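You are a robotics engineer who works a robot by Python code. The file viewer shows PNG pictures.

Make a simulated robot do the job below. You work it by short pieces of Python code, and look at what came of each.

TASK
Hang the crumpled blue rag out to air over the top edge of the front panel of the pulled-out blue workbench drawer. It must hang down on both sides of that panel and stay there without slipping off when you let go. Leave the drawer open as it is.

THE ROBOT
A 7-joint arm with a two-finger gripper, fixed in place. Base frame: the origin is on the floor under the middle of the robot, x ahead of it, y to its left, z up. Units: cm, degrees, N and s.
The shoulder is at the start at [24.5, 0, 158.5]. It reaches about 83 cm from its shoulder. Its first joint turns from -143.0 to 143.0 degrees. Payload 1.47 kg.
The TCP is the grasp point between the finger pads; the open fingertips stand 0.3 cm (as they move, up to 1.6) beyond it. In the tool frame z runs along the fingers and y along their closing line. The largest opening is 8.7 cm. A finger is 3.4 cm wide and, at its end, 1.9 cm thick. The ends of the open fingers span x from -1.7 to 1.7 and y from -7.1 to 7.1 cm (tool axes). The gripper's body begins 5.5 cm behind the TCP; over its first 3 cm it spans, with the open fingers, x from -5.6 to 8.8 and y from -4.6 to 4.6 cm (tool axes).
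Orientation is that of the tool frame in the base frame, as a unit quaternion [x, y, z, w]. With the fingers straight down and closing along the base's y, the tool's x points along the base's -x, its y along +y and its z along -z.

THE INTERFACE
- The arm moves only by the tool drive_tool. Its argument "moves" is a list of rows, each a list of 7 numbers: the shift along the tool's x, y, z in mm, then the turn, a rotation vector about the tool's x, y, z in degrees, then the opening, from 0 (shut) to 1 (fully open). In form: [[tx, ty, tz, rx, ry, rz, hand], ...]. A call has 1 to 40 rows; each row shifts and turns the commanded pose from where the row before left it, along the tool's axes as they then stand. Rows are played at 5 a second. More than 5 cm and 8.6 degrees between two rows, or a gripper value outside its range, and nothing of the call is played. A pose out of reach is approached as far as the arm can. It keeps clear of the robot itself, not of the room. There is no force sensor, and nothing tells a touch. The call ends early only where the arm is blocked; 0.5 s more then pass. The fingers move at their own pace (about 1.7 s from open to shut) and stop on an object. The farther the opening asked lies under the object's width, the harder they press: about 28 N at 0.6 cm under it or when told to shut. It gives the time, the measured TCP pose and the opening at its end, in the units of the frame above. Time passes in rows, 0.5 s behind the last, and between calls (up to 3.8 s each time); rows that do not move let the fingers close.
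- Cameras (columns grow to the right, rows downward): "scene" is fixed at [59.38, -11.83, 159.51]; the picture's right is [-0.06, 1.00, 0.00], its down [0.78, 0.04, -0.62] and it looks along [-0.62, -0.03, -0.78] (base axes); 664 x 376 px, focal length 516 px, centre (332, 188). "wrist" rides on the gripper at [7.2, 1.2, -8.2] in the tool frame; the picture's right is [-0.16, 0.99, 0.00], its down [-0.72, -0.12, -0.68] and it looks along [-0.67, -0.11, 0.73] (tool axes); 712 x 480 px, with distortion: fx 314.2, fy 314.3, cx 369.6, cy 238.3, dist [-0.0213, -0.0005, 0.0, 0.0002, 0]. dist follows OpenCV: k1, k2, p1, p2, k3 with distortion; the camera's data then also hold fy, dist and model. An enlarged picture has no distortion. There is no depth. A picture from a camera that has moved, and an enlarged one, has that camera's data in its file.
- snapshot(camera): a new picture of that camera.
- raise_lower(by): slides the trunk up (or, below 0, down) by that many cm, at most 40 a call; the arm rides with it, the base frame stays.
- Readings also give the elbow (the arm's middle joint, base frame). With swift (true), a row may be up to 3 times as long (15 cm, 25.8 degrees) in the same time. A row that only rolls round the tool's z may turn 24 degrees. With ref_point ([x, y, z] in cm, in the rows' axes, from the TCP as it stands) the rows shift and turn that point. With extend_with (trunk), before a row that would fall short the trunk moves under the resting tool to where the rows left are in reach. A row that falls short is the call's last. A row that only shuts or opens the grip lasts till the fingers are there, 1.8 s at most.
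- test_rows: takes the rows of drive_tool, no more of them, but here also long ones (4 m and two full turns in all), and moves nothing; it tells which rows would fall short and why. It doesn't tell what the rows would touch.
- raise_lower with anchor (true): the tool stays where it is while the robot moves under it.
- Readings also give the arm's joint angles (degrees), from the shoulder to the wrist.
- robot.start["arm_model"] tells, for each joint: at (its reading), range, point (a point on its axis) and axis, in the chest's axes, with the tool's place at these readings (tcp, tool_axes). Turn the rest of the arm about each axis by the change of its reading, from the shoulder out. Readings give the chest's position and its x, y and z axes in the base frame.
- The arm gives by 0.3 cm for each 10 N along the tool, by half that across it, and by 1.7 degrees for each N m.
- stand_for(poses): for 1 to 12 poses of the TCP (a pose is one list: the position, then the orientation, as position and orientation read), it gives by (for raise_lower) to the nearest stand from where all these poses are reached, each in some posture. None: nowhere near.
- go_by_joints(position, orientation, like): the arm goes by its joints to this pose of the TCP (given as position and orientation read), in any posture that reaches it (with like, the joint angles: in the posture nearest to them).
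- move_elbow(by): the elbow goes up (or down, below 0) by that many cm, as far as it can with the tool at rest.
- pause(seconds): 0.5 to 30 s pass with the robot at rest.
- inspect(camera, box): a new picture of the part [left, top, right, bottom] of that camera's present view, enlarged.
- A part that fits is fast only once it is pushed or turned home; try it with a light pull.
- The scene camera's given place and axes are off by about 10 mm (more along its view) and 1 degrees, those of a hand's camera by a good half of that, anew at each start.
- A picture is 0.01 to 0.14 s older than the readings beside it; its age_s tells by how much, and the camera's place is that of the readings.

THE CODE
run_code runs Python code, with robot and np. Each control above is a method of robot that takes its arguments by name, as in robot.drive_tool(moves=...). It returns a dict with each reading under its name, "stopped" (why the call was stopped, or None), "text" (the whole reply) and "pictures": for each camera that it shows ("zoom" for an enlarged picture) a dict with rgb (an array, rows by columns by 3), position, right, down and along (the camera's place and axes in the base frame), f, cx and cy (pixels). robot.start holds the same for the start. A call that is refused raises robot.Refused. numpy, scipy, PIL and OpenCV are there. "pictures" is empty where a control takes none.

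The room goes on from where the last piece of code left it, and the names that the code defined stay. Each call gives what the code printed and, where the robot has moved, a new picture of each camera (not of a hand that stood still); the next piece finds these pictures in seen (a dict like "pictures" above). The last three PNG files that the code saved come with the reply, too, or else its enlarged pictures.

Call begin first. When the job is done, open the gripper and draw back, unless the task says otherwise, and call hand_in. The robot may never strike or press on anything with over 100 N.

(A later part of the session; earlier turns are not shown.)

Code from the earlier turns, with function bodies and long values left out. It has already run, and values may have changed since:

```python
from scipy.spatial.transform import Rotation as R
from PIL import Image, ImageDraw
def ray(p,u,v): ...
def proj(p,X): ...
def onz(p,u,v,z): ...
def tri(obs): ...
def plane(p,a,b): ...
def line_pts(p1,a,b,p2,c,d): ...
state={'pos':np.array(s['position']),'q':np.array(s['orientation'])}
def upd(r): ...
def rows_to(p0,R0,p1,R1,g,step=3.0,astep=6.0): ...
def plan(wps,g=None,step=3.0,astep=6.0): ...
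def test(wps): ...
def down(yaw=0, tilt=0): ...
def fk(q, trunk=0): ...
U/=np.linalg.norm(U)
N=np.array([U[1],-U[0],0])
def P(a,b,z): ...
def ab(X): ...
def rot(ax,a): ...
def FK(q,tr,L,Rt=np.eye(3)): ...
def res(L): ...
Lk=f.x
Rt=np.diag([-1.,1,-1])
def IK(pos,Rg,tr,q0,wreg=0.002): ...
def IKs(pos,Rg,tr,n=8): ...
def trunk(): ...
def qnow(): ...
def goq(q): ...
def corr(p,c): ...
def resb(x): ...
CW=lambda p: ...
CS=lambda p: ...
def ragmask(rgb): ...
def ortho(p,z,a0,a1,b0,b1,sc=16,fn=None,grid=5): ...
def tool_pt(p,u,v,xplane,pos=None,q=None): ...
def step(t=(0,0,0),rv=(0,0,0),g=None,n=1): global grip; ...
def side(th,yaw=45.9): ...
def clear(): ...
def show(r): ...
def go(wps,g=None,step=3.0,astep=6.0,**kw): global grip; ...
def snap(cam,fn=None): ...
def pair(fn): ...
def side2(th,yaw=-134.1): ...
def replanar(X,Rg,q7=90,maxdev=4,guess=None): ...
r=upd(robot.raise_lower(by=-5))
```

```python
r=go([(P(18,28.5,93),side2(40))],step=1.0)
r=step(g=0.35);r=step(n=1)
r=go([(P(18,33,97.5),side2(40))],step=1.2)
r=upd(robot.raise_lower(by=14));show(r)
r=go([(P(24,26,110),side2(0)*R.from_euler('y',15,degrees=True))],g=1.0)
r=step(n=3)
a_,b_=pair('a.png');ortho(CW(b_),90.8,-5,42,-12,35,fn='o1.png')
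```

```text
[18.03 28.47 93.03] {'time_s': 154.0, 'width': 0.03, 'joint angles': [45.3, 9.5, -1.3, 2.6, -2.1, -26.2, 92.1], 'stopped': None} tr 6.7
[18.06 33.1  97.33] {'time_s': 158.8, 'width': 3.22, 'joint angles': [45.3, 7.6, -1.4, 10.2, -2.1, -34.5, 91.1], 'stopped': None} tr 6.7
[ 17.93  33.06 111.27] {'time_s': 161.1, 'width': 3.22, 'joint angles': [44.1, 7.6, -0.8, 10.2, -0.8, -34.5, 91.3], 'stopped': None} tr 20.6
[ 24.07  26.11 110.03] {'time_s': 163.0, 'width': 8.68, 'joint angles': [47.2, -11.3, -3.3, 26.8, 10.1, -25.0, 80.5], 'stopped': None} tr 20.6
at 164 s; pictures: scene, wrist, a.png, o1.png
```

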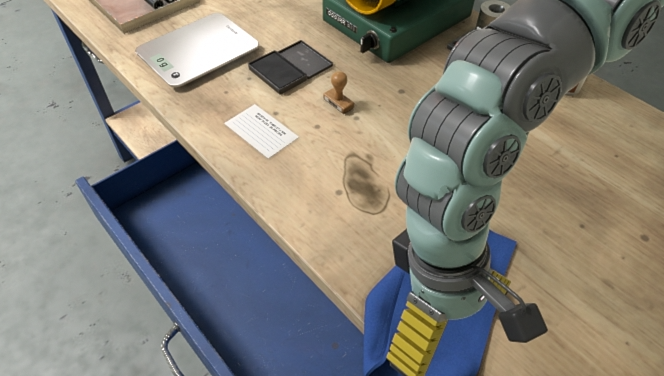

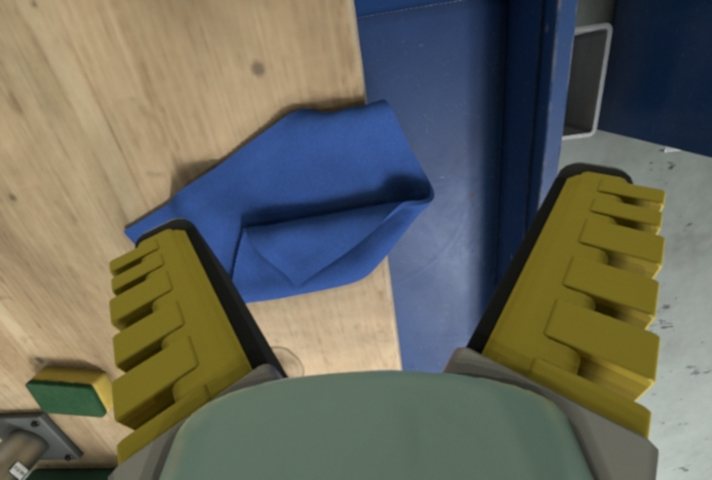

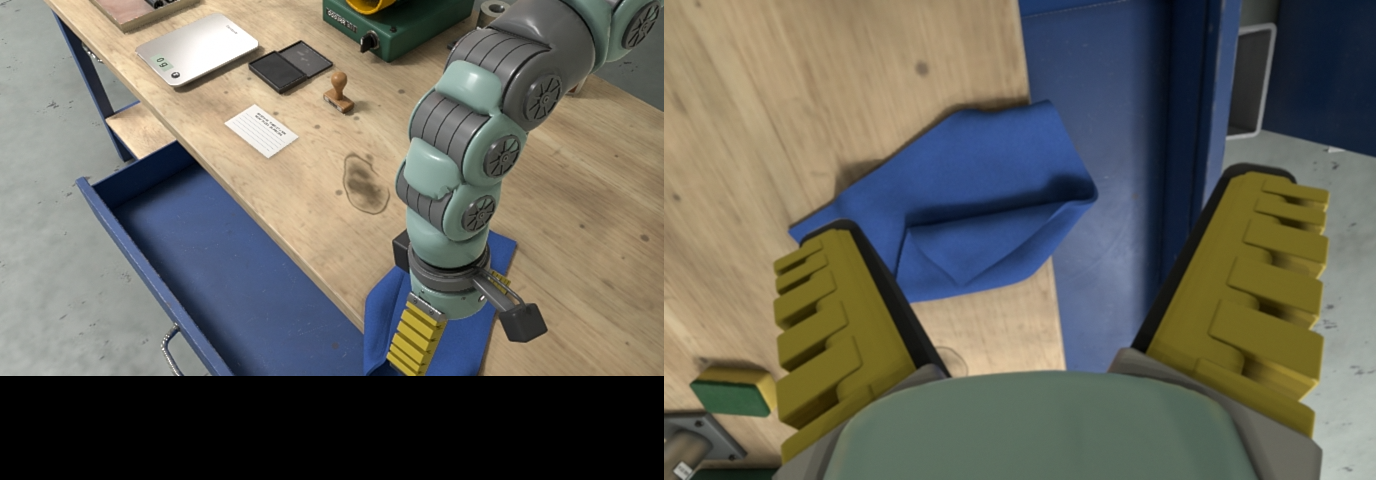

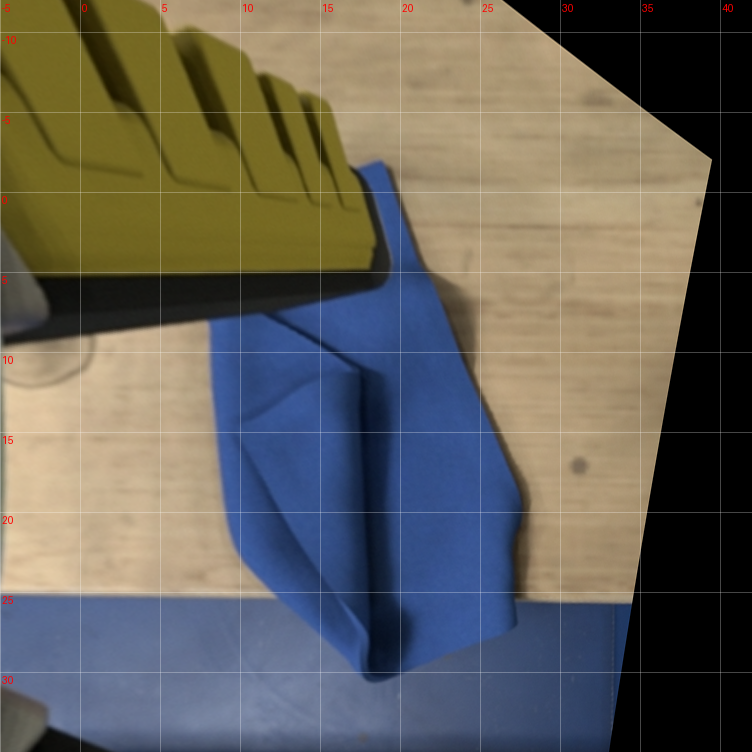

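```python
def look(yaw,tilt): return down(yaw,tilt)
r=go([(P(30,15,110),look(-134,18))])
b1=snap('wrist');ortho(CW(b1),90.8,-5,42,-12,35,fn='o1.png')
z=robot.inspect(camera='wrist',box=[150,0,600,330]);Image.fromarray(z['pictures']['zoom']['rgb']).save('z1.png')
r=go([(P(16,0,110),look(-60,12))])
b2=snap('wrist');ortho(CW(b2),90.8,-5,42,-12,35,fn='o2.png')
```

```text
[ 30.08  14.84 109.83] {'time_s': 165.5, 'width': 8.68, 'joint angles': [59.5, -18.3, -12.8, 26.2, 0.1, -19.2, 54.3], 'stopped': None} tr 20.8
[ 15.99   0.16 110.12] {'time_s': 168.7, 'width': 8.68, 'joint angles': [63.1, -21.6, 14.7, 24.9, 23.7, -15.5, 4.2], 'stopped': None} tr 20.7
at 169 s; pictures: scene, wrist, o1.png, z1.png, o2.png
```

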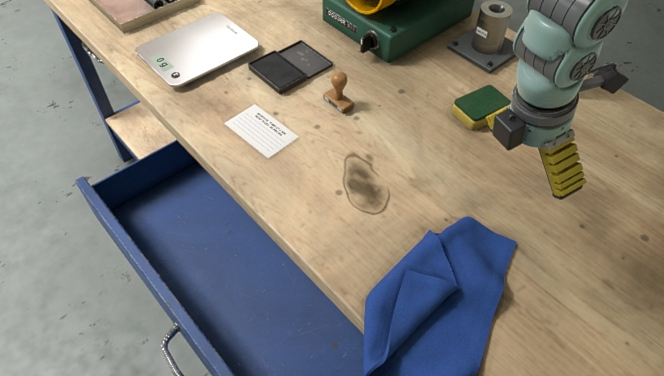

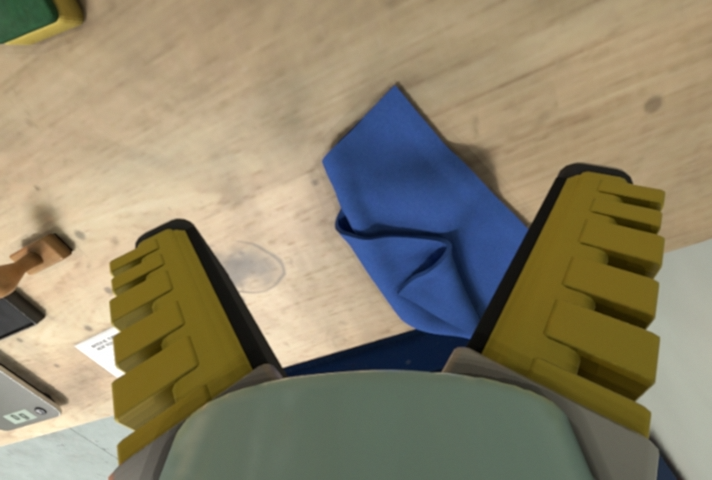

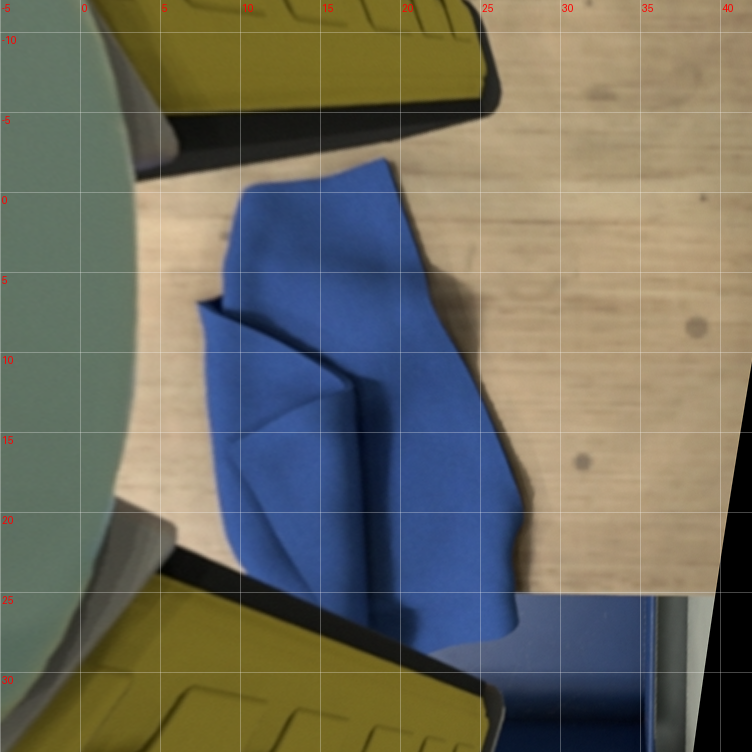

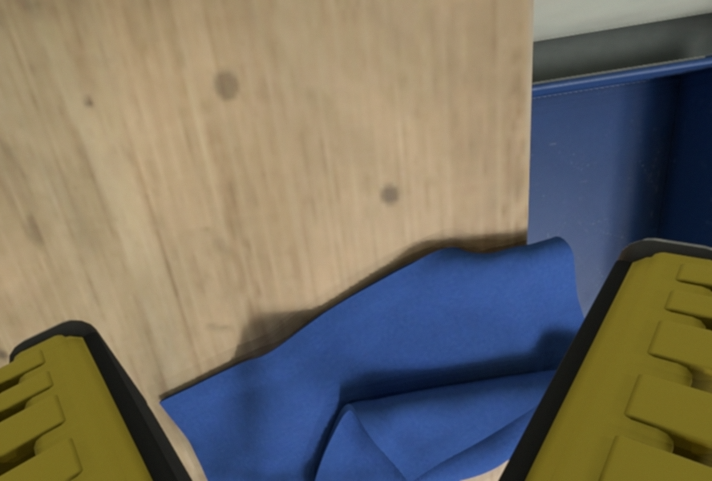

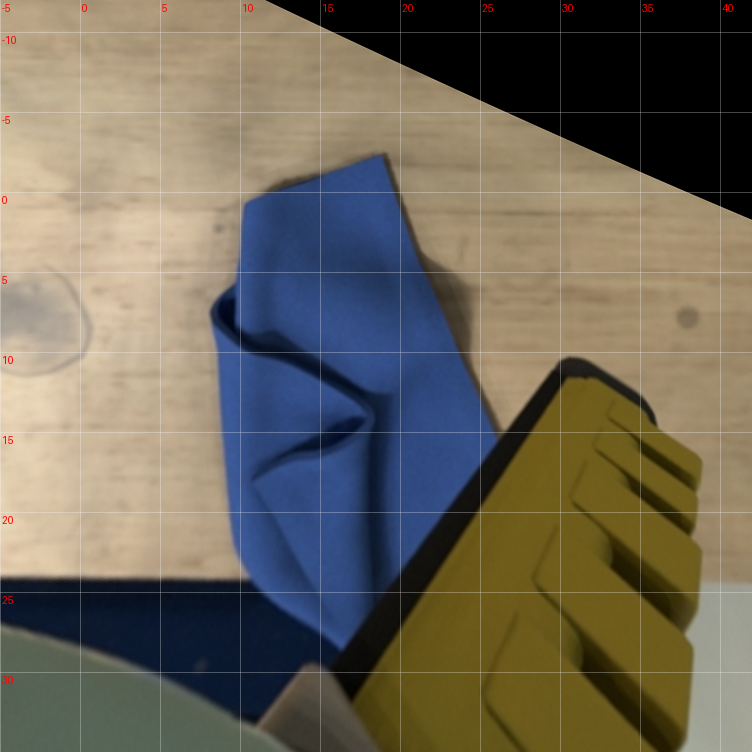

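```python
S6=seen['scene']
z=robot.inspect(camera='scene',box=[340,200,540,376]);Image.fromarray(z['pictures']['zoom']['rgb']).save('z.png')
z2=robot.inspect(camera='wrist',box=[280,150,540,350]);Image.fromarray(z2['pictures']['zoom']['rgb']).save('z2.png')
for nm,o in dict(corner=[(CW(b_),296,284),(CW(b2),398,293),(CS(S6),407,269)],foldback=[(CW(b_),246,227),(CW(b2),449,244),(CS(S6),459,289)],leftfold=[(CW(b2),337,222),(CS(S6),430,231)]).items():
    X,e=tri(o);print(nm,ab(X),e)
```

```text
corner [11.52 15.9  93.41] [0.08, 0.04, 0.05]
foldback [18.36 12.58 92.95] [0.04, 0.15, 0.19]
leftfold [ 8.58  6.83 91.06] [0.12, 0.12]
at 169 s; pictures: z.png, z2.png
```

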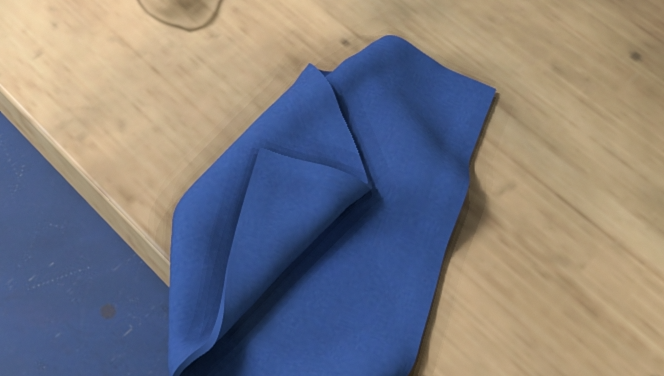

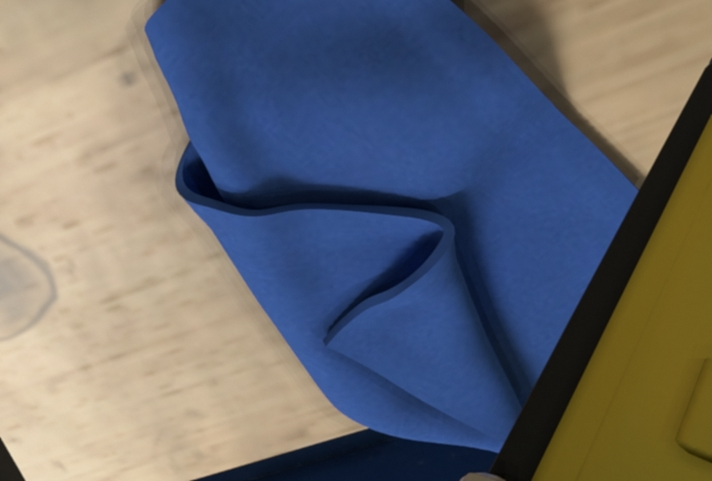

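```python
def appr(da,db,th,flip=False):
    # fingers point horizontally along (da,db), th degrees from vertical; closing line in that vertical plane
    h=U*da+N*db;h/=np.linalg.norm(h);t=np.radians(th)
    zt=h*np.sin(t)-np.array([0,0,1])*np.cos(t);yt=h*np.cos(t)+np.array([0,0,1])*np.sin(t)
    if flip: yt=-yt
    return R.from_matrix(np.array([np.cross(yt,zt),yt,zt]).T)
for flip in (False,True):
  Rg=appr(0.94,0.33,48,flip);print('flip',flip,'cam side',ab(Rg.as_matrix()[:,0]))
  for tr in (0,5,8):
    for q in IKs(P(13.5,16.6,94.8),Rg,tr,5): print(tr,q.round(0),ab(FK(q,tr,Lk,Rt)[2][6]))
print(qnow(),trunk())
```

```text
flip False cam side [ 0.33 -0.94  0.  ]
0 [-90.   8. -26. -17. -87. -31. -57.] [ 15.06   6.38 127.02]
0 [-90.   8. -26. -17. -87. -31. -57.] [ 15.07   6.4  127.  ]
0 [ 43. -16.  26.  16. 136. -21. -57.] [  7.53   3.94 130.87]
0 [-91. -17. -25.  16.  40.  20.  59.] [  0.24  21.75 131.37]
5 [-22.  -0.   2. -16.  -6.  37.  88.] [ 15.57  17.84 127.04]
5 [-89. -12. -18.  10.  51.  23.  68.] [  3.78  20.47 131.99]
5 [-126.   -6.  -21.   10.  -93.  -29. -110.] [  8.41  21.44 130.16]
5 [  52.    5.   21.  -10.   89.  -29. -110.] [  8.63  21.43 130.06]
8 [ -44.  -12.   -5.    5. -164.  -22.  -95.] [  4.23  15.13 133.55]
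8 [ 23.  -7.  14.   1. 134. -26. -83.] [  9.29  12.26 132.26]
8 [  99.    6.   14.   -1. -128.   27.   85.] [  8.33  16.88 132.09]
8 [107.   4.  13.   5.  47. -29. -87.] [ 10.78  15.02 131.33]
8 [-12.  -4.   5.  -8. 164. -31. -92.] [ 11.73  16.38 130.57]
flip True cam side [-0.33  0.94  0.  ]
0 [ 24. -19.  22.  17. 150. -18. 119.] [  3.81   4.62 132.1 ]
0 [-124.  -11.  -28.   16. -112.  -27.   57.] [  5.49  24.8  128.78]
0 [116.  -4.  21.  20.  67. -37. 119.] [ 17.8    9.23 124.8 ]
5 [ -7. -16.   7.  12. 164. -17. 101.] [  2.12   9.22 133.69]
5 [ -67.    1.  -15.  -13. -129.  -34.  107.] [ 15.29  12.13 128.26]
5 [-22. -17.   2.  12.  -3.  16. -87.] [  0.7   11.2  133.91]
5 [ 97.  13.  17. -10.  46. -22.  69.] [  3.    19.96 132.3 ]
5 [ 36. -11.  18.  10. -52.  24. -68.] [  8.51   7.26 131.88]
8 [141.  12.   4.  -5.  11. -22.  86.] [  4.11  14.53 133.65]
8 [ 95.   5.  15.   1.  56. -27.  87.] [  9.17  16.39 131.87]
8 [-37. -12.  -3.   5.  10.  21. -93.] [  4.09  14.34 133.67]
8 [ 30.  -4.  15.  -1. -55.  28. -88.] [ 10.19  14.22 131.76]
[ 63.1 -21.6  14.7  24.9  23.7 -15.5   4.2] 20.689999999999998
at 169 s; pictures: none, as the robot has not moved
```

```python
Rg=appr(0.94,0.33,48,True)
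X=P(10,15.4,111.5)
qt,e=IK(X,Rg,trunk(),np.array([100,0,18,12,56,-33,95.]));print(qt,e)
qa=qnow()
for s_ in np.linspace(0,1,6):
    p,M,pts=FK(qa*(1-s_)+qt*s_,trunk(),Lk,Rt);print(ab(p),pts[:,2].min().round(1))
r=goq(qt)
if r is not None:
    r=step(g=0.38)
    r=upd(robot.raise_lower(by=-13));show(r)
```

```text
[103.53   0.9   18.47   9.97  59.17 -33.7  102.65] 0.00023607568255566634
[ 16.09  -0.18 109.97] 127.8
[ 15.48   0.45 107.63] 124.7
[ 15.24   2.25 106.6 ] 122.8
[ 14.82   5.52 106.81] 122.0
[ 13.35  10.15 108.36] 122.3
[ 10.   15.4 111.5] 123.7
[ 10.01  15.42 111.5 ] {'time_s': 171.9, 'width': 8.68, 'joint angles': [105.2, 0.9, 18.1, 10.3, 57.5, -33.8, 103.0], 'stopped': None} tr 20.7
[ 9.95 15.39 98.53] {'time_s': 175.4, 'width': 3.49, 'joint angles': [102.7, 0.7, 18.7, 9.9, 60.1, -33.6, 102.7], 'stopped': None} tr 7.7
at 175 s; pictures: scene, wrist
```

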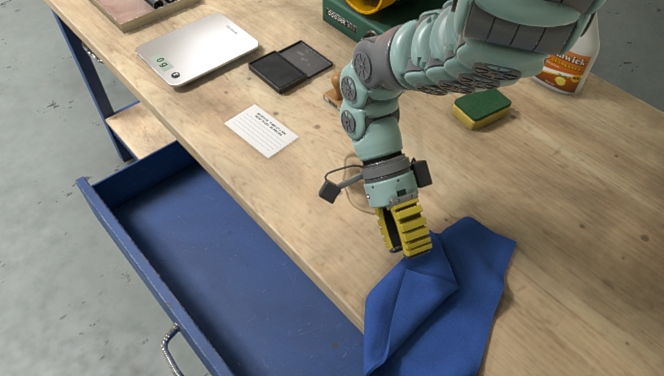

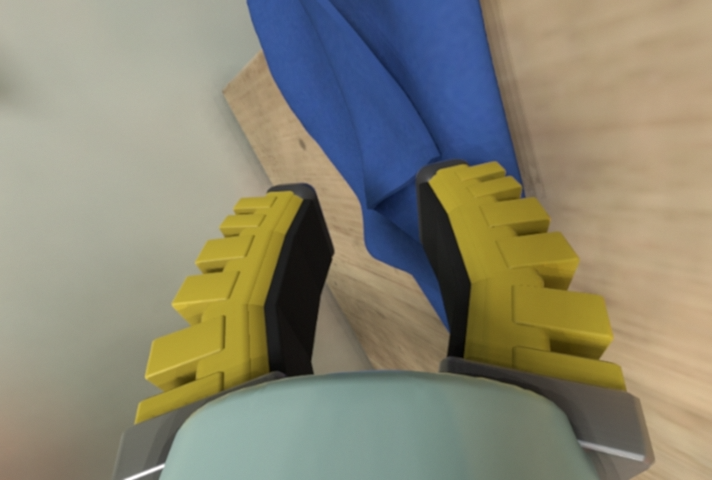

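```python
r=go([(P(11.0,15.7,96.5),Rg),(P(11.2,15.8,95.0),Rg)],step=0.8)
snap('wrist','a.png')
r=go([(P(13.6,16.65,95.0),Rg)],step=0.6)
```

```text
[11.23 15.81 95.02] {'time_s': 177.0, 'width': 3.49, 'joint angles': [122.2, 7.7, 9.8, 1.8, 29.3, -27.9, 87.9], 'stopped': None} tr 7.7
[13.72 16.62 95.04] {'time_s': 178.3, 'width': 3.49, 'joint angles': [118.4, 2.4, 10.8, 8.3, 37.9, -30.9, 96.7], 'stopped': None} tr 8.0
at 178 s; pictures: scene, wrist, a.png
```

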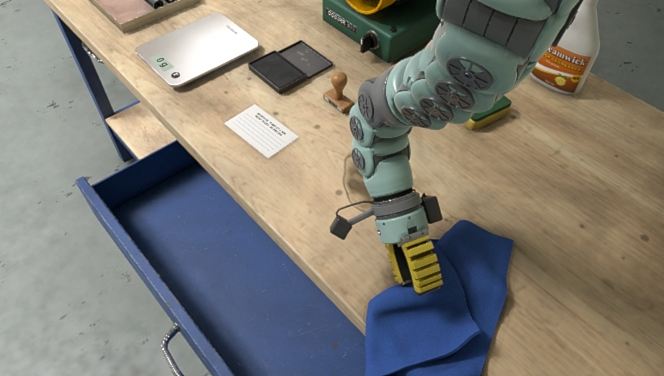

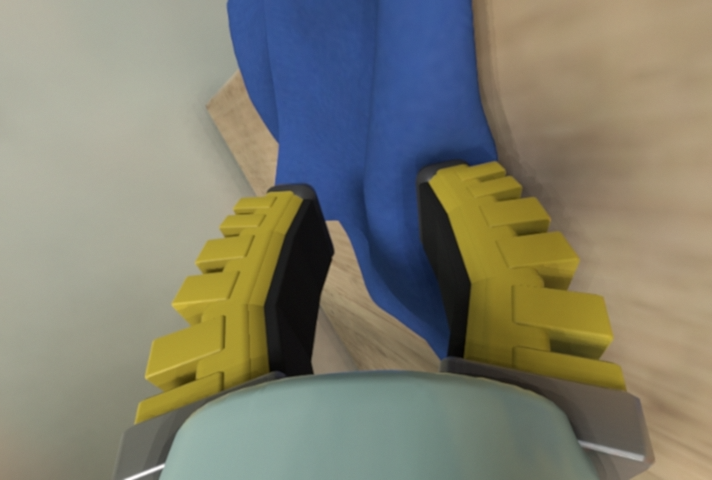

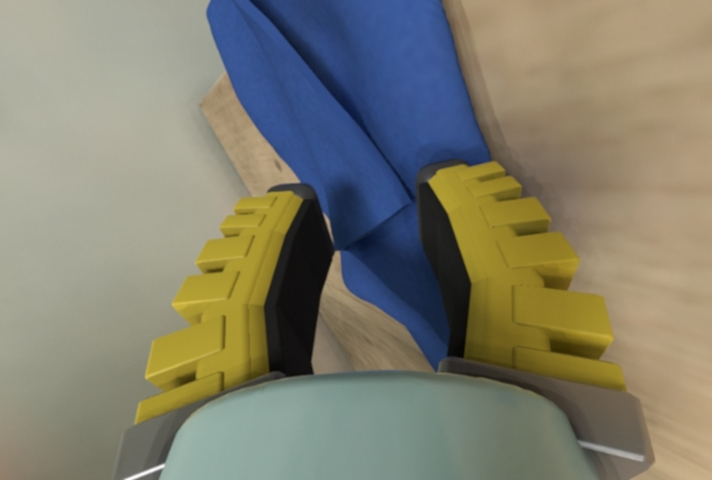

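```python
r=go([(P(12,16,98),Rg)],step=1.0)
r=upd(robot.raise_lower(by=13));show(r)
r=replanar(P(8,14,110),down(46,15),q7=-90,maxdev=12,guess=np.array([60,-15,5,25,0,-20,-100.]))
r=step(g=1.0)
b1=snap('wrist');ortho(CW(b1),91.5,-5,42,-12,35,fn='o1.png')
```

```text
[11.88 16.   98.04] {'time_s': 180.3, 'width': 3.49, 'joint angles': [116.3, 0.3, 14.3, 12.6, 46.9, -34.4, 103.6], 'stopped': None} tr 8.0
[ 11.97  15.93 110.91] {'time_s': 182.4, 'width': 3.49, 'joint angles': [115.8, 0.4, 14.4, 12.4, 47.2, -34.3, 103.4], 'stopped': None} tr 20.9
target [ 66.39 -17.22  11.39  26.56  -1.37 -17.1  -93.18] err 0.0 dev 7.4 zmin 106.2
[  8.06  14.   109.99] {'time_s': 186.8, 'width': 3.49, 'joint angles': [61.3, -17.5, 11.0, 26.8, -2.3, -17.7, -88.3], 'stopped': None} tr 20.8
at 188 s; pictures: scene, wrist, o1.png
```

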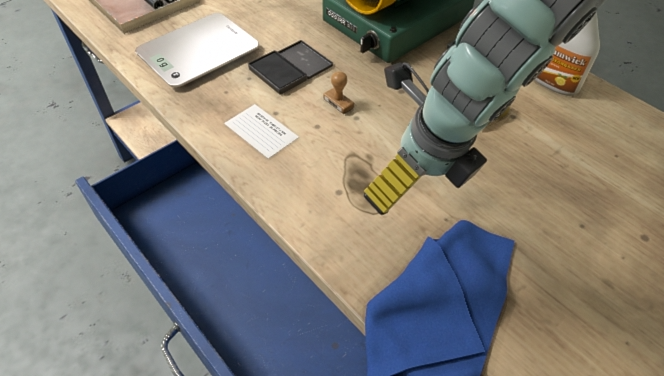

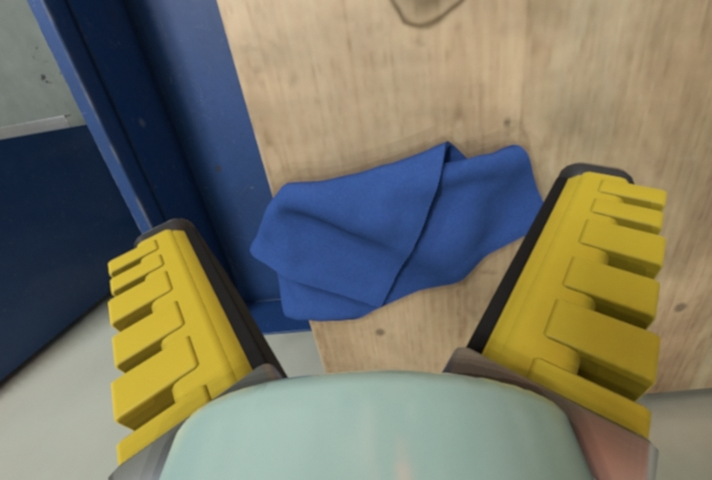

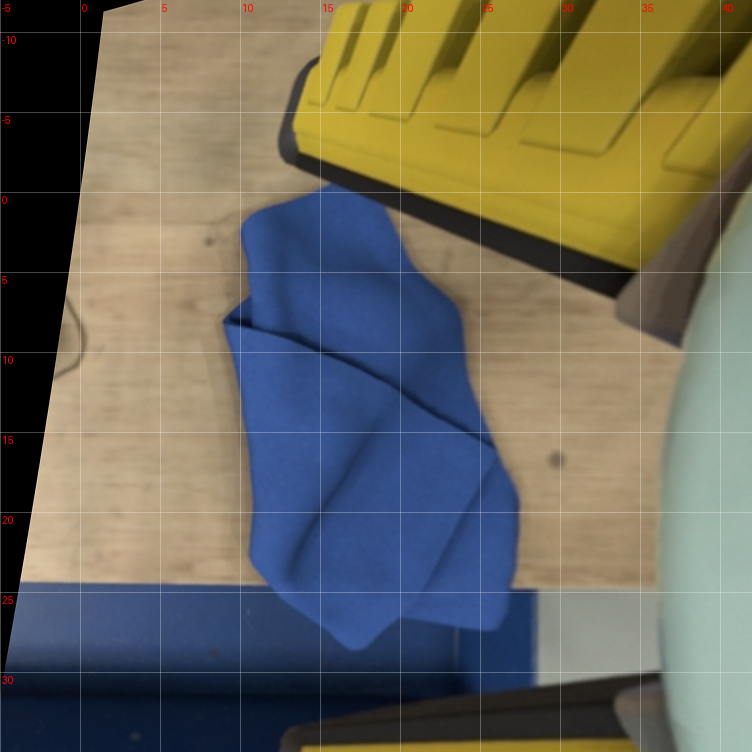

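```python
S7=seen['scene']
X,e=tri([(CW(b1),382,307),(CS(S7),486,352)]);print(ab(X),e)
def vert(da,db):
    # fingers down, tool y along (da,db)
    yt=U*da+N*db;yt/=np.linalg.norm(yt);zt=np.array([0,0,-1.])
    return R.from_matrix(np.array([np.cross(yt,zt),yt,zt]).T)
Rg=vert(0.957,-0.29);print(ab(Rg.as_matrix()[:,0]))
r=go([(P(23,17,108),Rg)],g=0.6)
r=upd(robot.raise_lower(by=-11));show(r)
b2=snap('wrist');X,e=tri([(CW(b1),382,307),(CS(S7),486,352)]);print(proj(CW(b2),X))
```

```text
[26.66 16.08 90.8 ] [0.04, 0.04]
[-0.29 -0.96  0.  ]
[ 22.87  17.11 108.1 ] {'time_s': 190.9, 'width': 5.35, 'joint angles': [86.5, -17.5, -9.0, 25.2, -14.6, -16.0, -63.7], 'stopped': None} tr 20.9
[22.92 17.06 97.12] {'time_s': 192.8, 'width': 5.35, 'joint angles': [87.0, -17.6, -9.1, 25.3, -14.6, -16.0, -64.7], 'stopped': None} tr 9.8
[450.52 141.74]
at 193 s; pictures: scene, wrist
```

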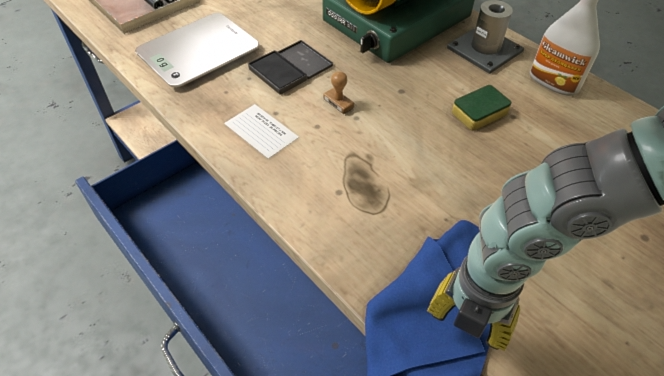

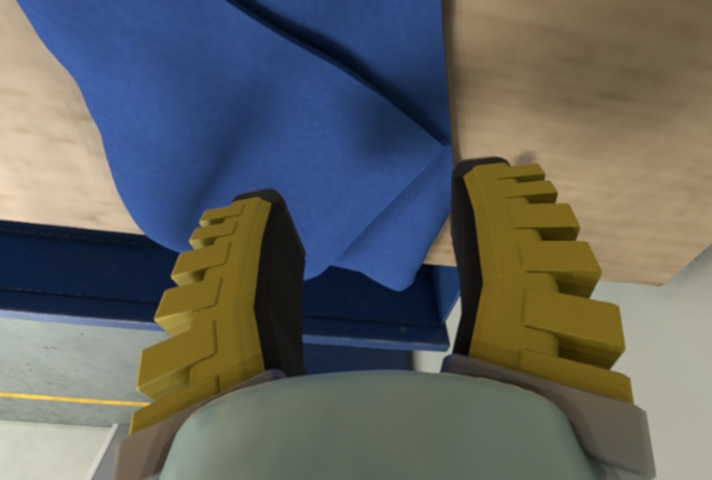

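```python
Rg2=Rg*R.from_euler('x',3,degrees=True);print(ab(Rg2.as_matrix()[:,1]))
r=go([(P(23.0,17.2,93.2),Rg2),(P(23.0,17.2,92.5),Rg2)],step=0.8)
snap('wrist','a.png')
rows=[[0,2.9,-0.15,0,0,0,float(g)] for g in np.linspace(0.54,0,10)]+[[0,0,0,0,0,0,0.0]]*2
r=upd(robot.drive_tool(moves=rows));grip=0.0;show(r)
```

```text
[ 0.96 -0.29 -0.05]
[23.   17.12 92.48] {'time_s': 194.4, 'width': 5.35, 'joint angles': [92.3, -14.3, -5.7, 19.2, -17.7, -10.5, -58.2], 'stopped': None} tr 9.8
[25.73 16.45 92.4 ] {'time_s': 196.9, 'width': 0.59, 'joint angles': [95.1, -15.1, -6.4, 18.2, -22.4, -8.6, -57.1], 'stopped': None} tr 9.8
at 197 s; pictures: scene, wrist, a.png
```

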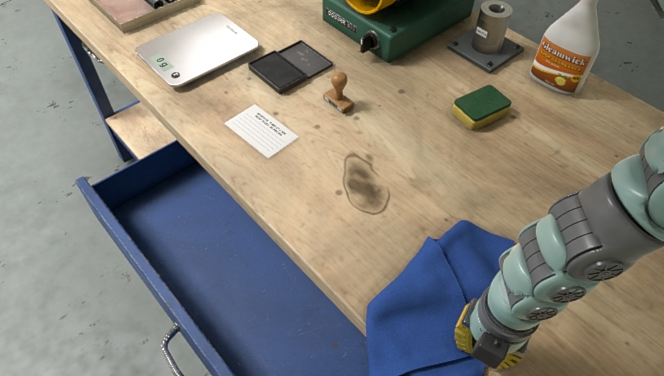

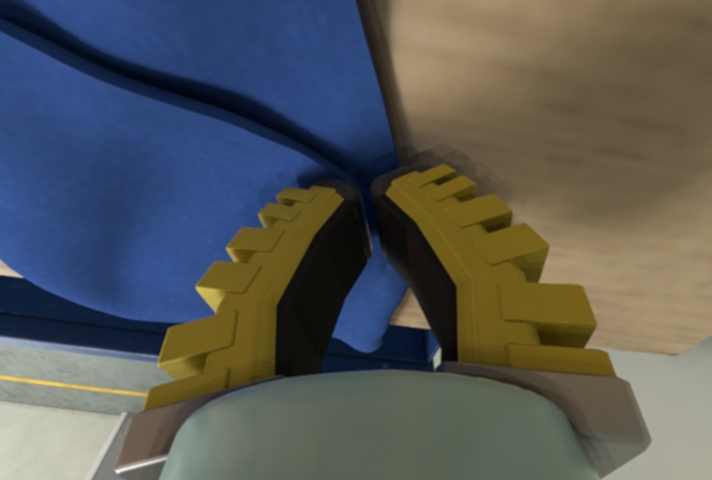

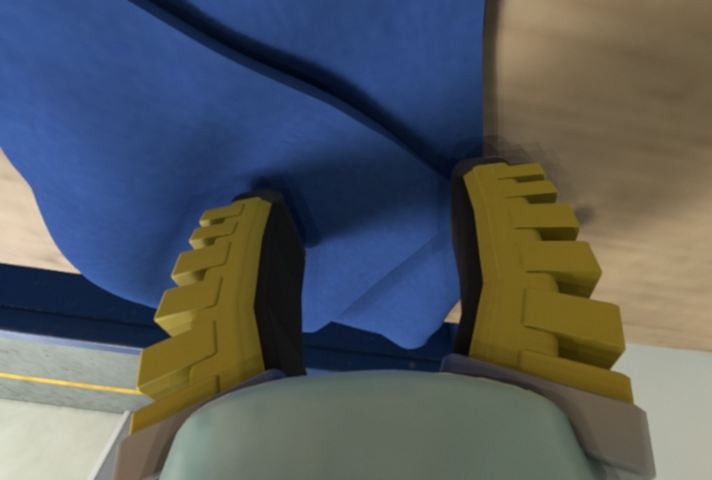

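```python
r=go([(P(24.5,16.8,96.5),Rg)],step=0.8)
```

```text
[24.38 16.6  96.73] {'time_s': 198.7, 'width': 0.01, 'joint angles': [86.9, -17.8, -9.9, 24.3, -16.9, -14.5, -63.5], 'stopped': None} tr 9.9
at 199 s; pictures: scene, wrist
```

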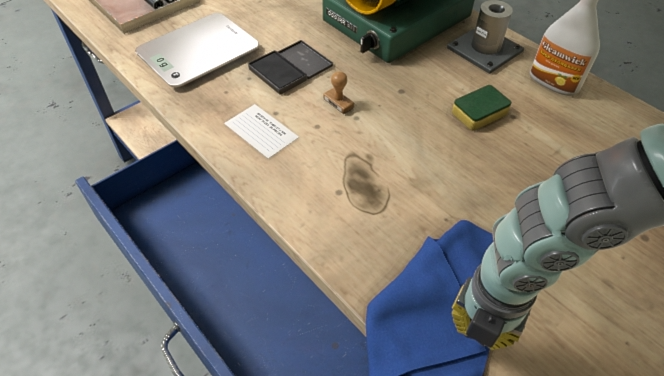

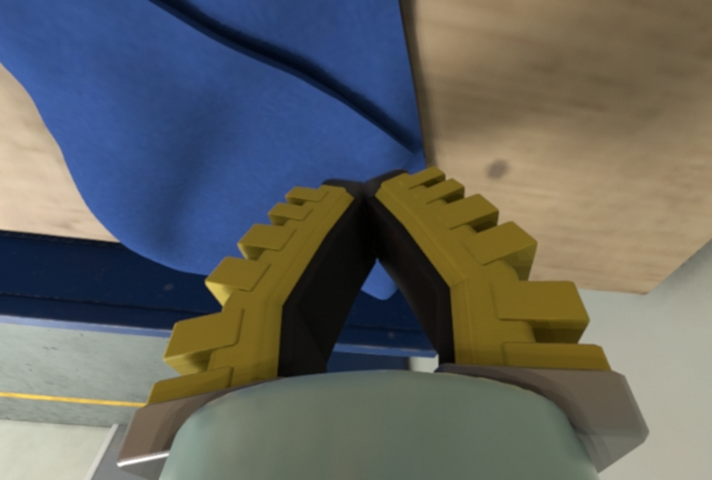

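```python
def ext(w): return 1.6-1.3*((w-1.5)/7.2)**2
def wid(g): return 0.35+8.35*g
Rg=vert(-0.29,-0.957);print(ab(Rg.as_matrix()[:,0]))
r=go([(P(23.6,17.0,97),Rg)],g=0.9,astep=7)
r=go([(P(23.6,17.0,93.5),Rg)],step=1.0)
```

```text
[-0.96  0.29 -0.  ]
[23.89 16.99 96.79] {'time_s': 201.6, 'width': 7.91, 'joint angles': [56.2, -15.9, -14.1, 24.3, -25.1, -16.3, -123.4], 'stopped': None} tr 9.8
[23.25 17.14 93.6 ] {'time_s': 202.8, 'width': 7.91, 'joint angles': [58.7, -13.7, -9.1, 20.7, -20.3, -14.1, -118.2], 'stopped': None} tr 9.8
at 203 s; pictures: scene, wrist
```

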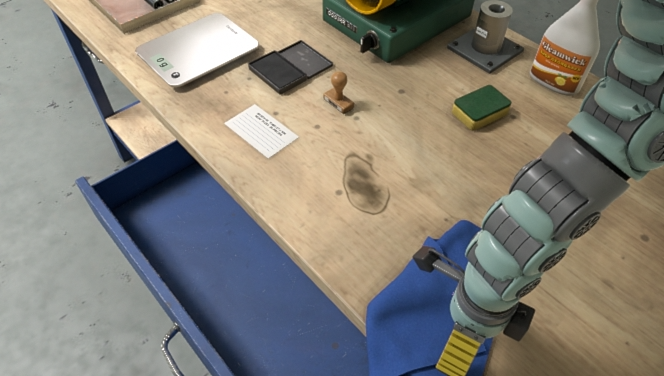

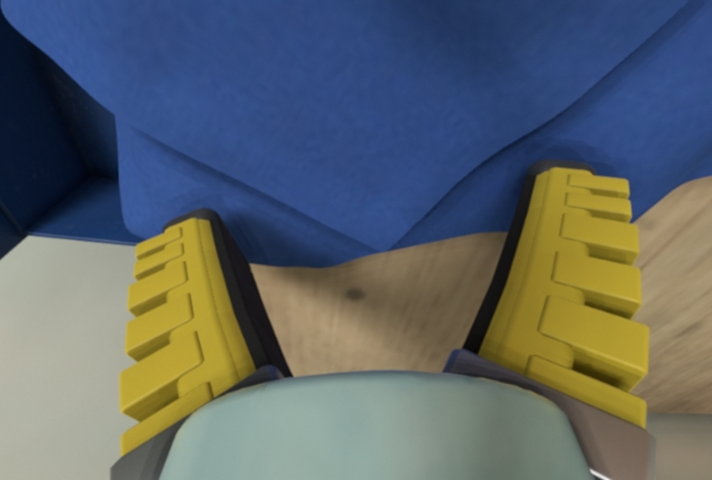

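```python
r=go([(P(23.2,17.1,90.9+ext(7.9)),Rg)],step=0.8)
snap('wrist','a.png')
def close_flat(g0,g1,n):
    global grip
    gs=np.linspace(g0,g1,n+1);rows=[]
    for a,b in zip(gs[:-1],gs[1:]):
        rows.append([0,0,float(-10*(ext(wid(b))-ext(wid(a)))),0,0,0,float(b)])
    rows+= [[0,0,0,0,0,0,float(g1)]]*2
    grip=g1;r=upd(robot.drive_tool(moves=rows));show(r);return r
r=close_flat(0.9,0.35,8)
```

```text
[23.38 17.   91.44] {'time_s': 204.5, 'width': 8.71, 'joint angles': [61.2, -11.8, -7.6, 17.6, -22.0, -11.9, -114.6], 'stopped': None} tr 9.8
[23.49 17.1  92.26] {'time_s': 207.7, 'width': 2.82, 'joint angles': [61.6, -12.7, -8.1, 18.9, -21.2, -12.6, -117.9], 'stopped': None} tr 9.8
at 208 s; pictures: scene, wrist, a.png
```

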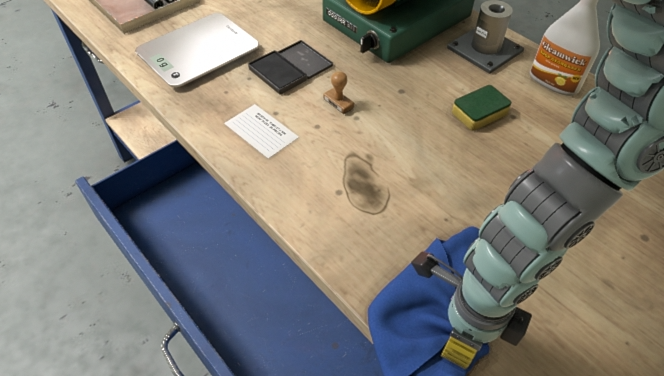

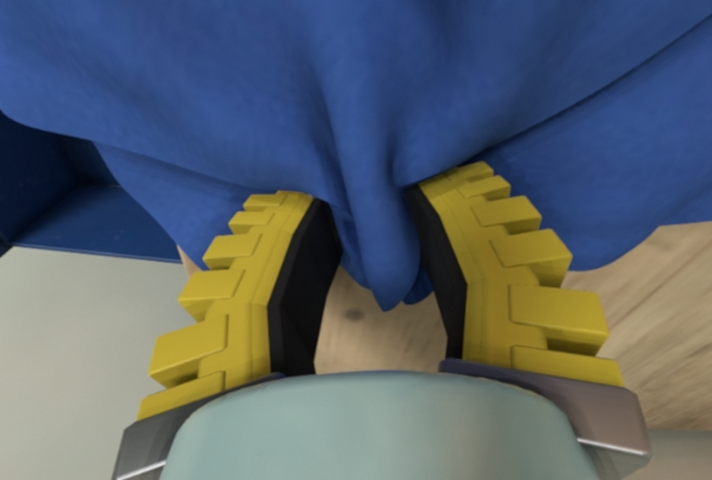

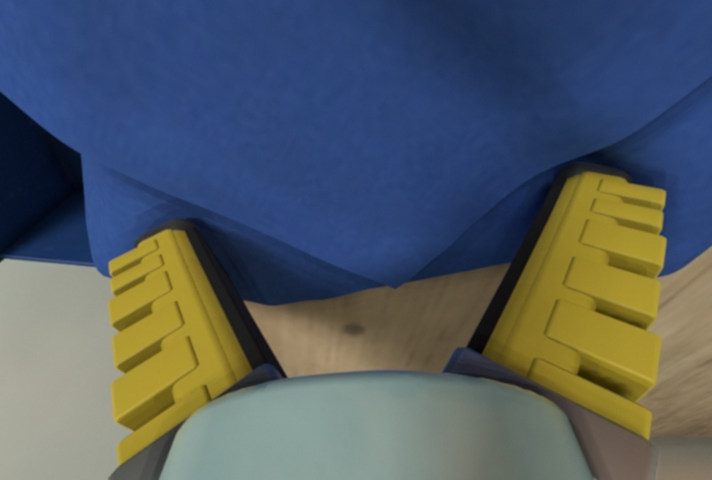

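```python
z=robot.inspect(camera='wrist',box=[260,130,520,350]);Image.fromarray(z['pictures']['zoom']['rgb']).save('z.png')
r=step((0,0,-5),n=3);show(r)
z=robot.inspect(camera='wrist',box=[260,100,520,320]);Image.fromarray(z['pictures']['zoom']['rgb']).save('z2.png')
```

```text
[23.57 17.06 93.83] {'time_s': 208.8, 'width': 2.82, 'joint angles': [59.5, -14.0, -9.7, 21.0, -21.8, -14.0, -119.3], 'stopped': None} tr 9.8
at 209 s; pictures: scene, wrist, z.png, z2.png
```

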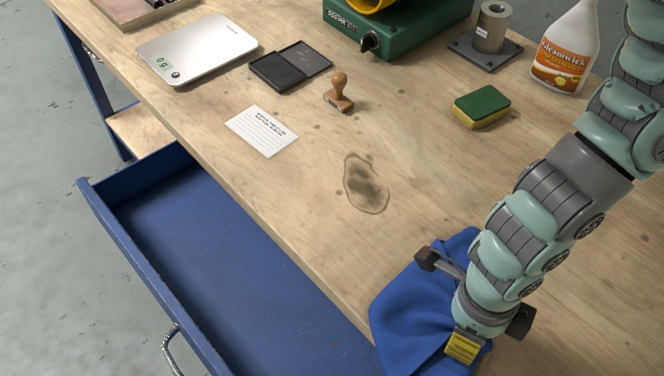

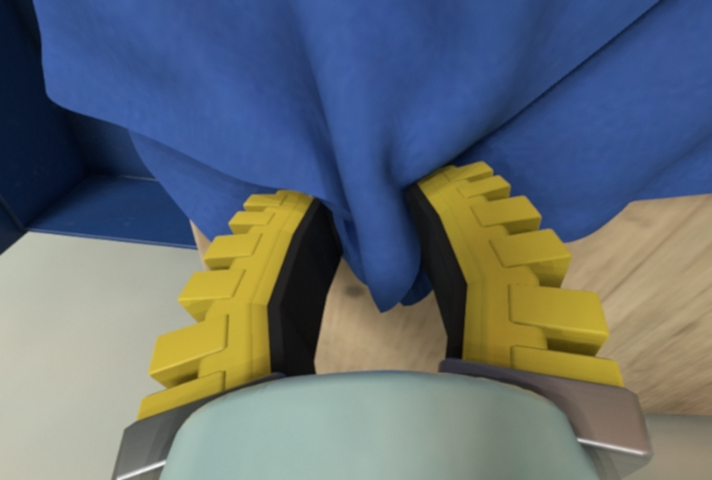

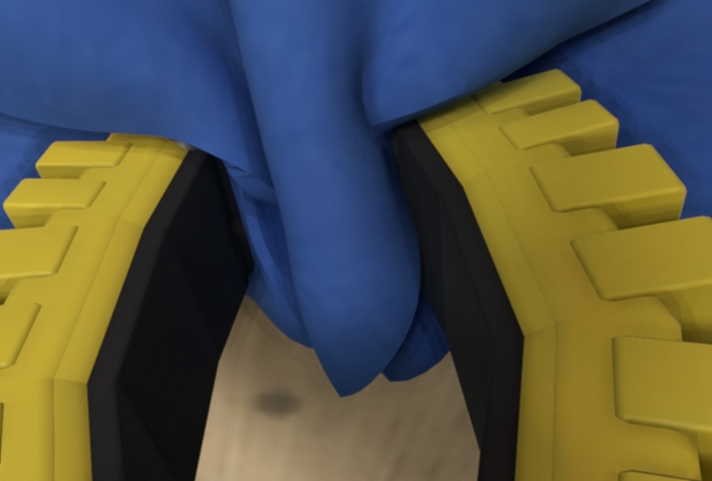

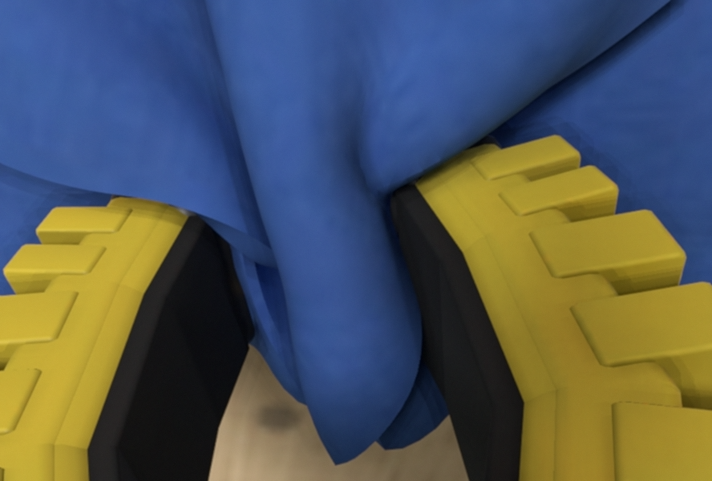

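```python
r=step((0,0,-5),n=1)
r=step(g=0.65);r=step(n=2);show(r)
```

```text
[23.64 17.06 94.24] {'time_s': 210.7, 'width': 5.83, 'joint angles': [59.1, -14.3, -10.2, 21.5, -22.0, -14.4, -119.4], 'stopped': None} tr 9.8
at 211 s; pictures: scene, wrist
```

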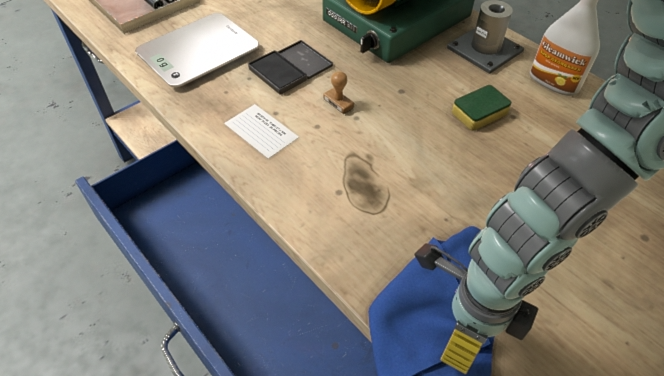

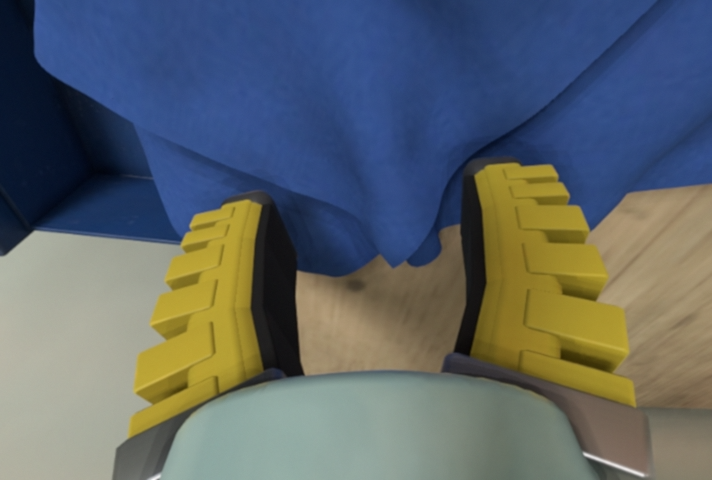

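```python
r=go([(P(23.0,17.3,94.0),Rg)],step=0.8)
r=close_flat(0.65,0.0,7)
snap('wrist','a.png')
r=go([(P(22.0,17.5,98.5),Rg)],step=0.9)
```

```text
[22.92 17.34 94.14] {'time_s': 211.4, 'width': 5.83, 'joint angles': [58.1, -13.9, -9.1, 21.6, -19.1, -15.0, -119.6], 'stopped': None} tr 9.8
[22.89 17.23 94.45] {'time_s': 214.7, 'width': 0.01, 'joint angles': [57.5, -14.2, -9.3, 22.1, -18.9, -15.3, -119.9], 'stopped': None} tr 9.8
[22.02 17.51 98.48] {'time_s': 216.2, 'width': 0.01, 'joint angles': [57.8, -17.1, -13.7, 27.0, -20.3, -18.5, -130.8], 'stopped': None} tr 9.7
at 216 s; pictures: scene, wrist, a.png
```

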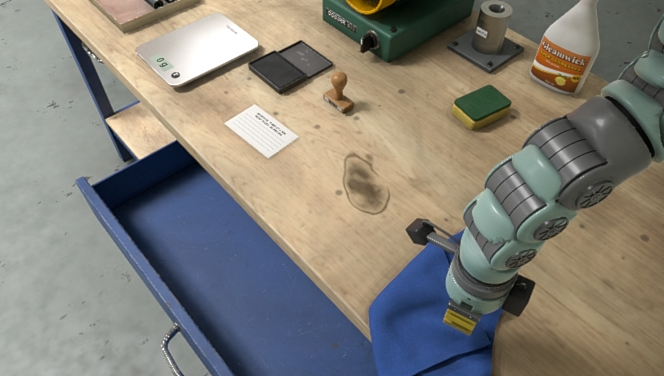

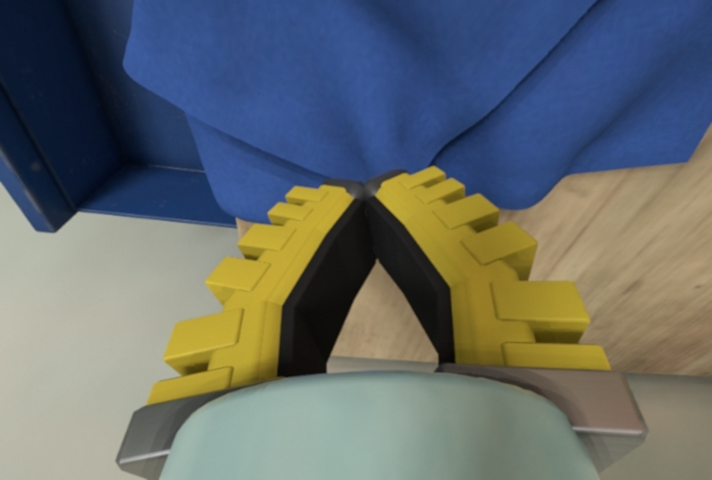

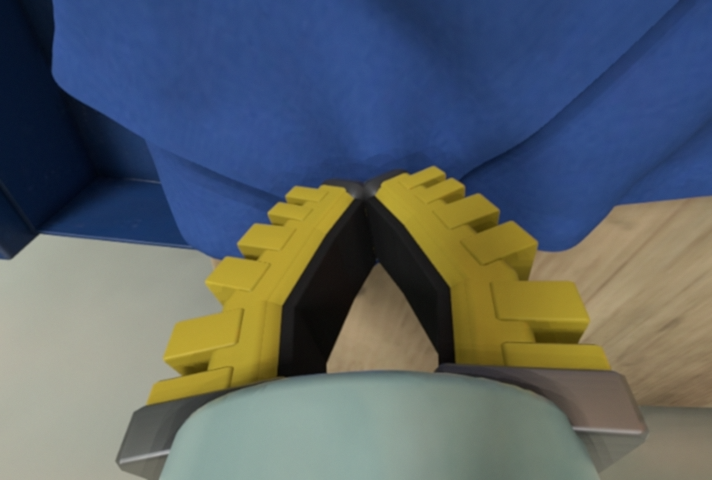

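```python
r=step(g=1.0);r=step(n=1)
c1=snap('wrist','a.png')
r=go([(P(20,12,98),vert(-0.29,-0.957)*R.from_euler('z',-25,degrees=True))],step=1.5)
c2=snap('wrist')
```

```text
[19.88 12.12 98.1 ] {'time_s': 219.1, 'width': 8.73, 'joint angles': [59.2, -19.0, -3.4, 26.5, -5.0, -16.3, -149.4], 'stopped': None} tr 9.9
at 219 s; pictures: scene, wrist, a.png
```

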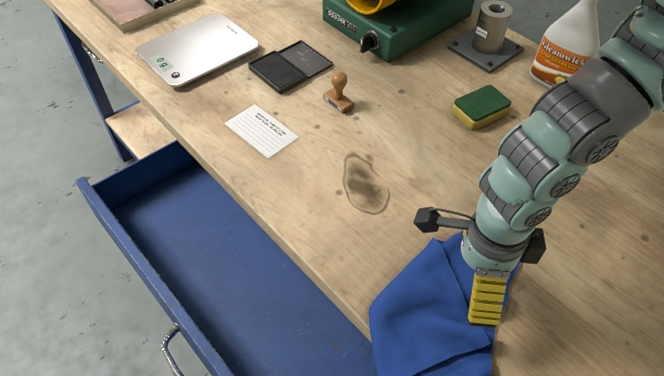

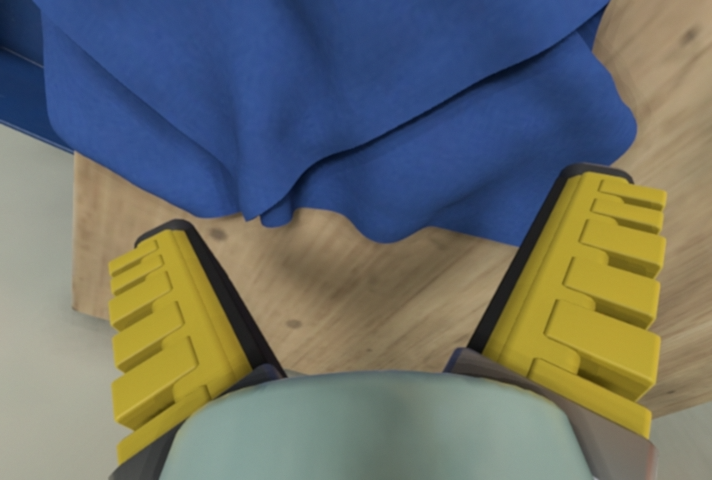

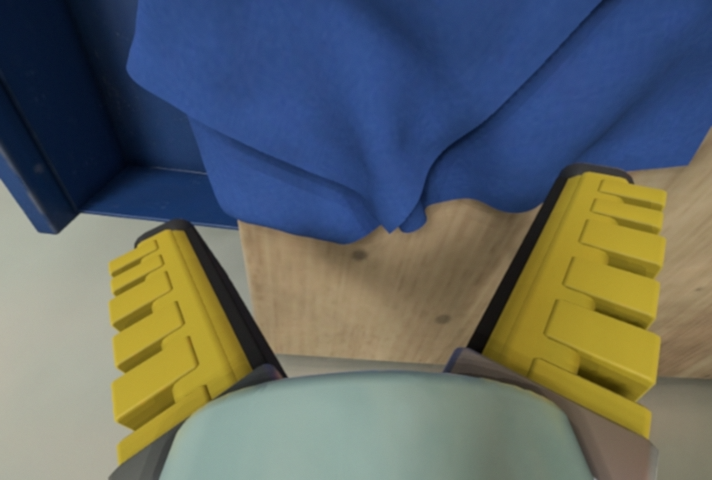

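```python
print(ab(tri([(CW(c1),390,232),(CW(c2),247,222)])[0]))
r=go([(P(20,4,99),down(0)),(P(20,-5,99),down(-44))],step=2)
c3=snap('wrist');ortho(CW(c3),90.6,5,35,-12,15,sc=24,fn='o1.png')
```

```text
[26.18 15.79 93.05]
[20.11 -5.1  99.01] {'time_s': 224.0, 'width': 8.73, 'joint angles': [73.7, -23.0, 12.2, 19.6, 47.6, -3.8, -53.6], 'stopped': None} tr 9.9
at 224 s; pictures: scene, wrist, o1.png
```

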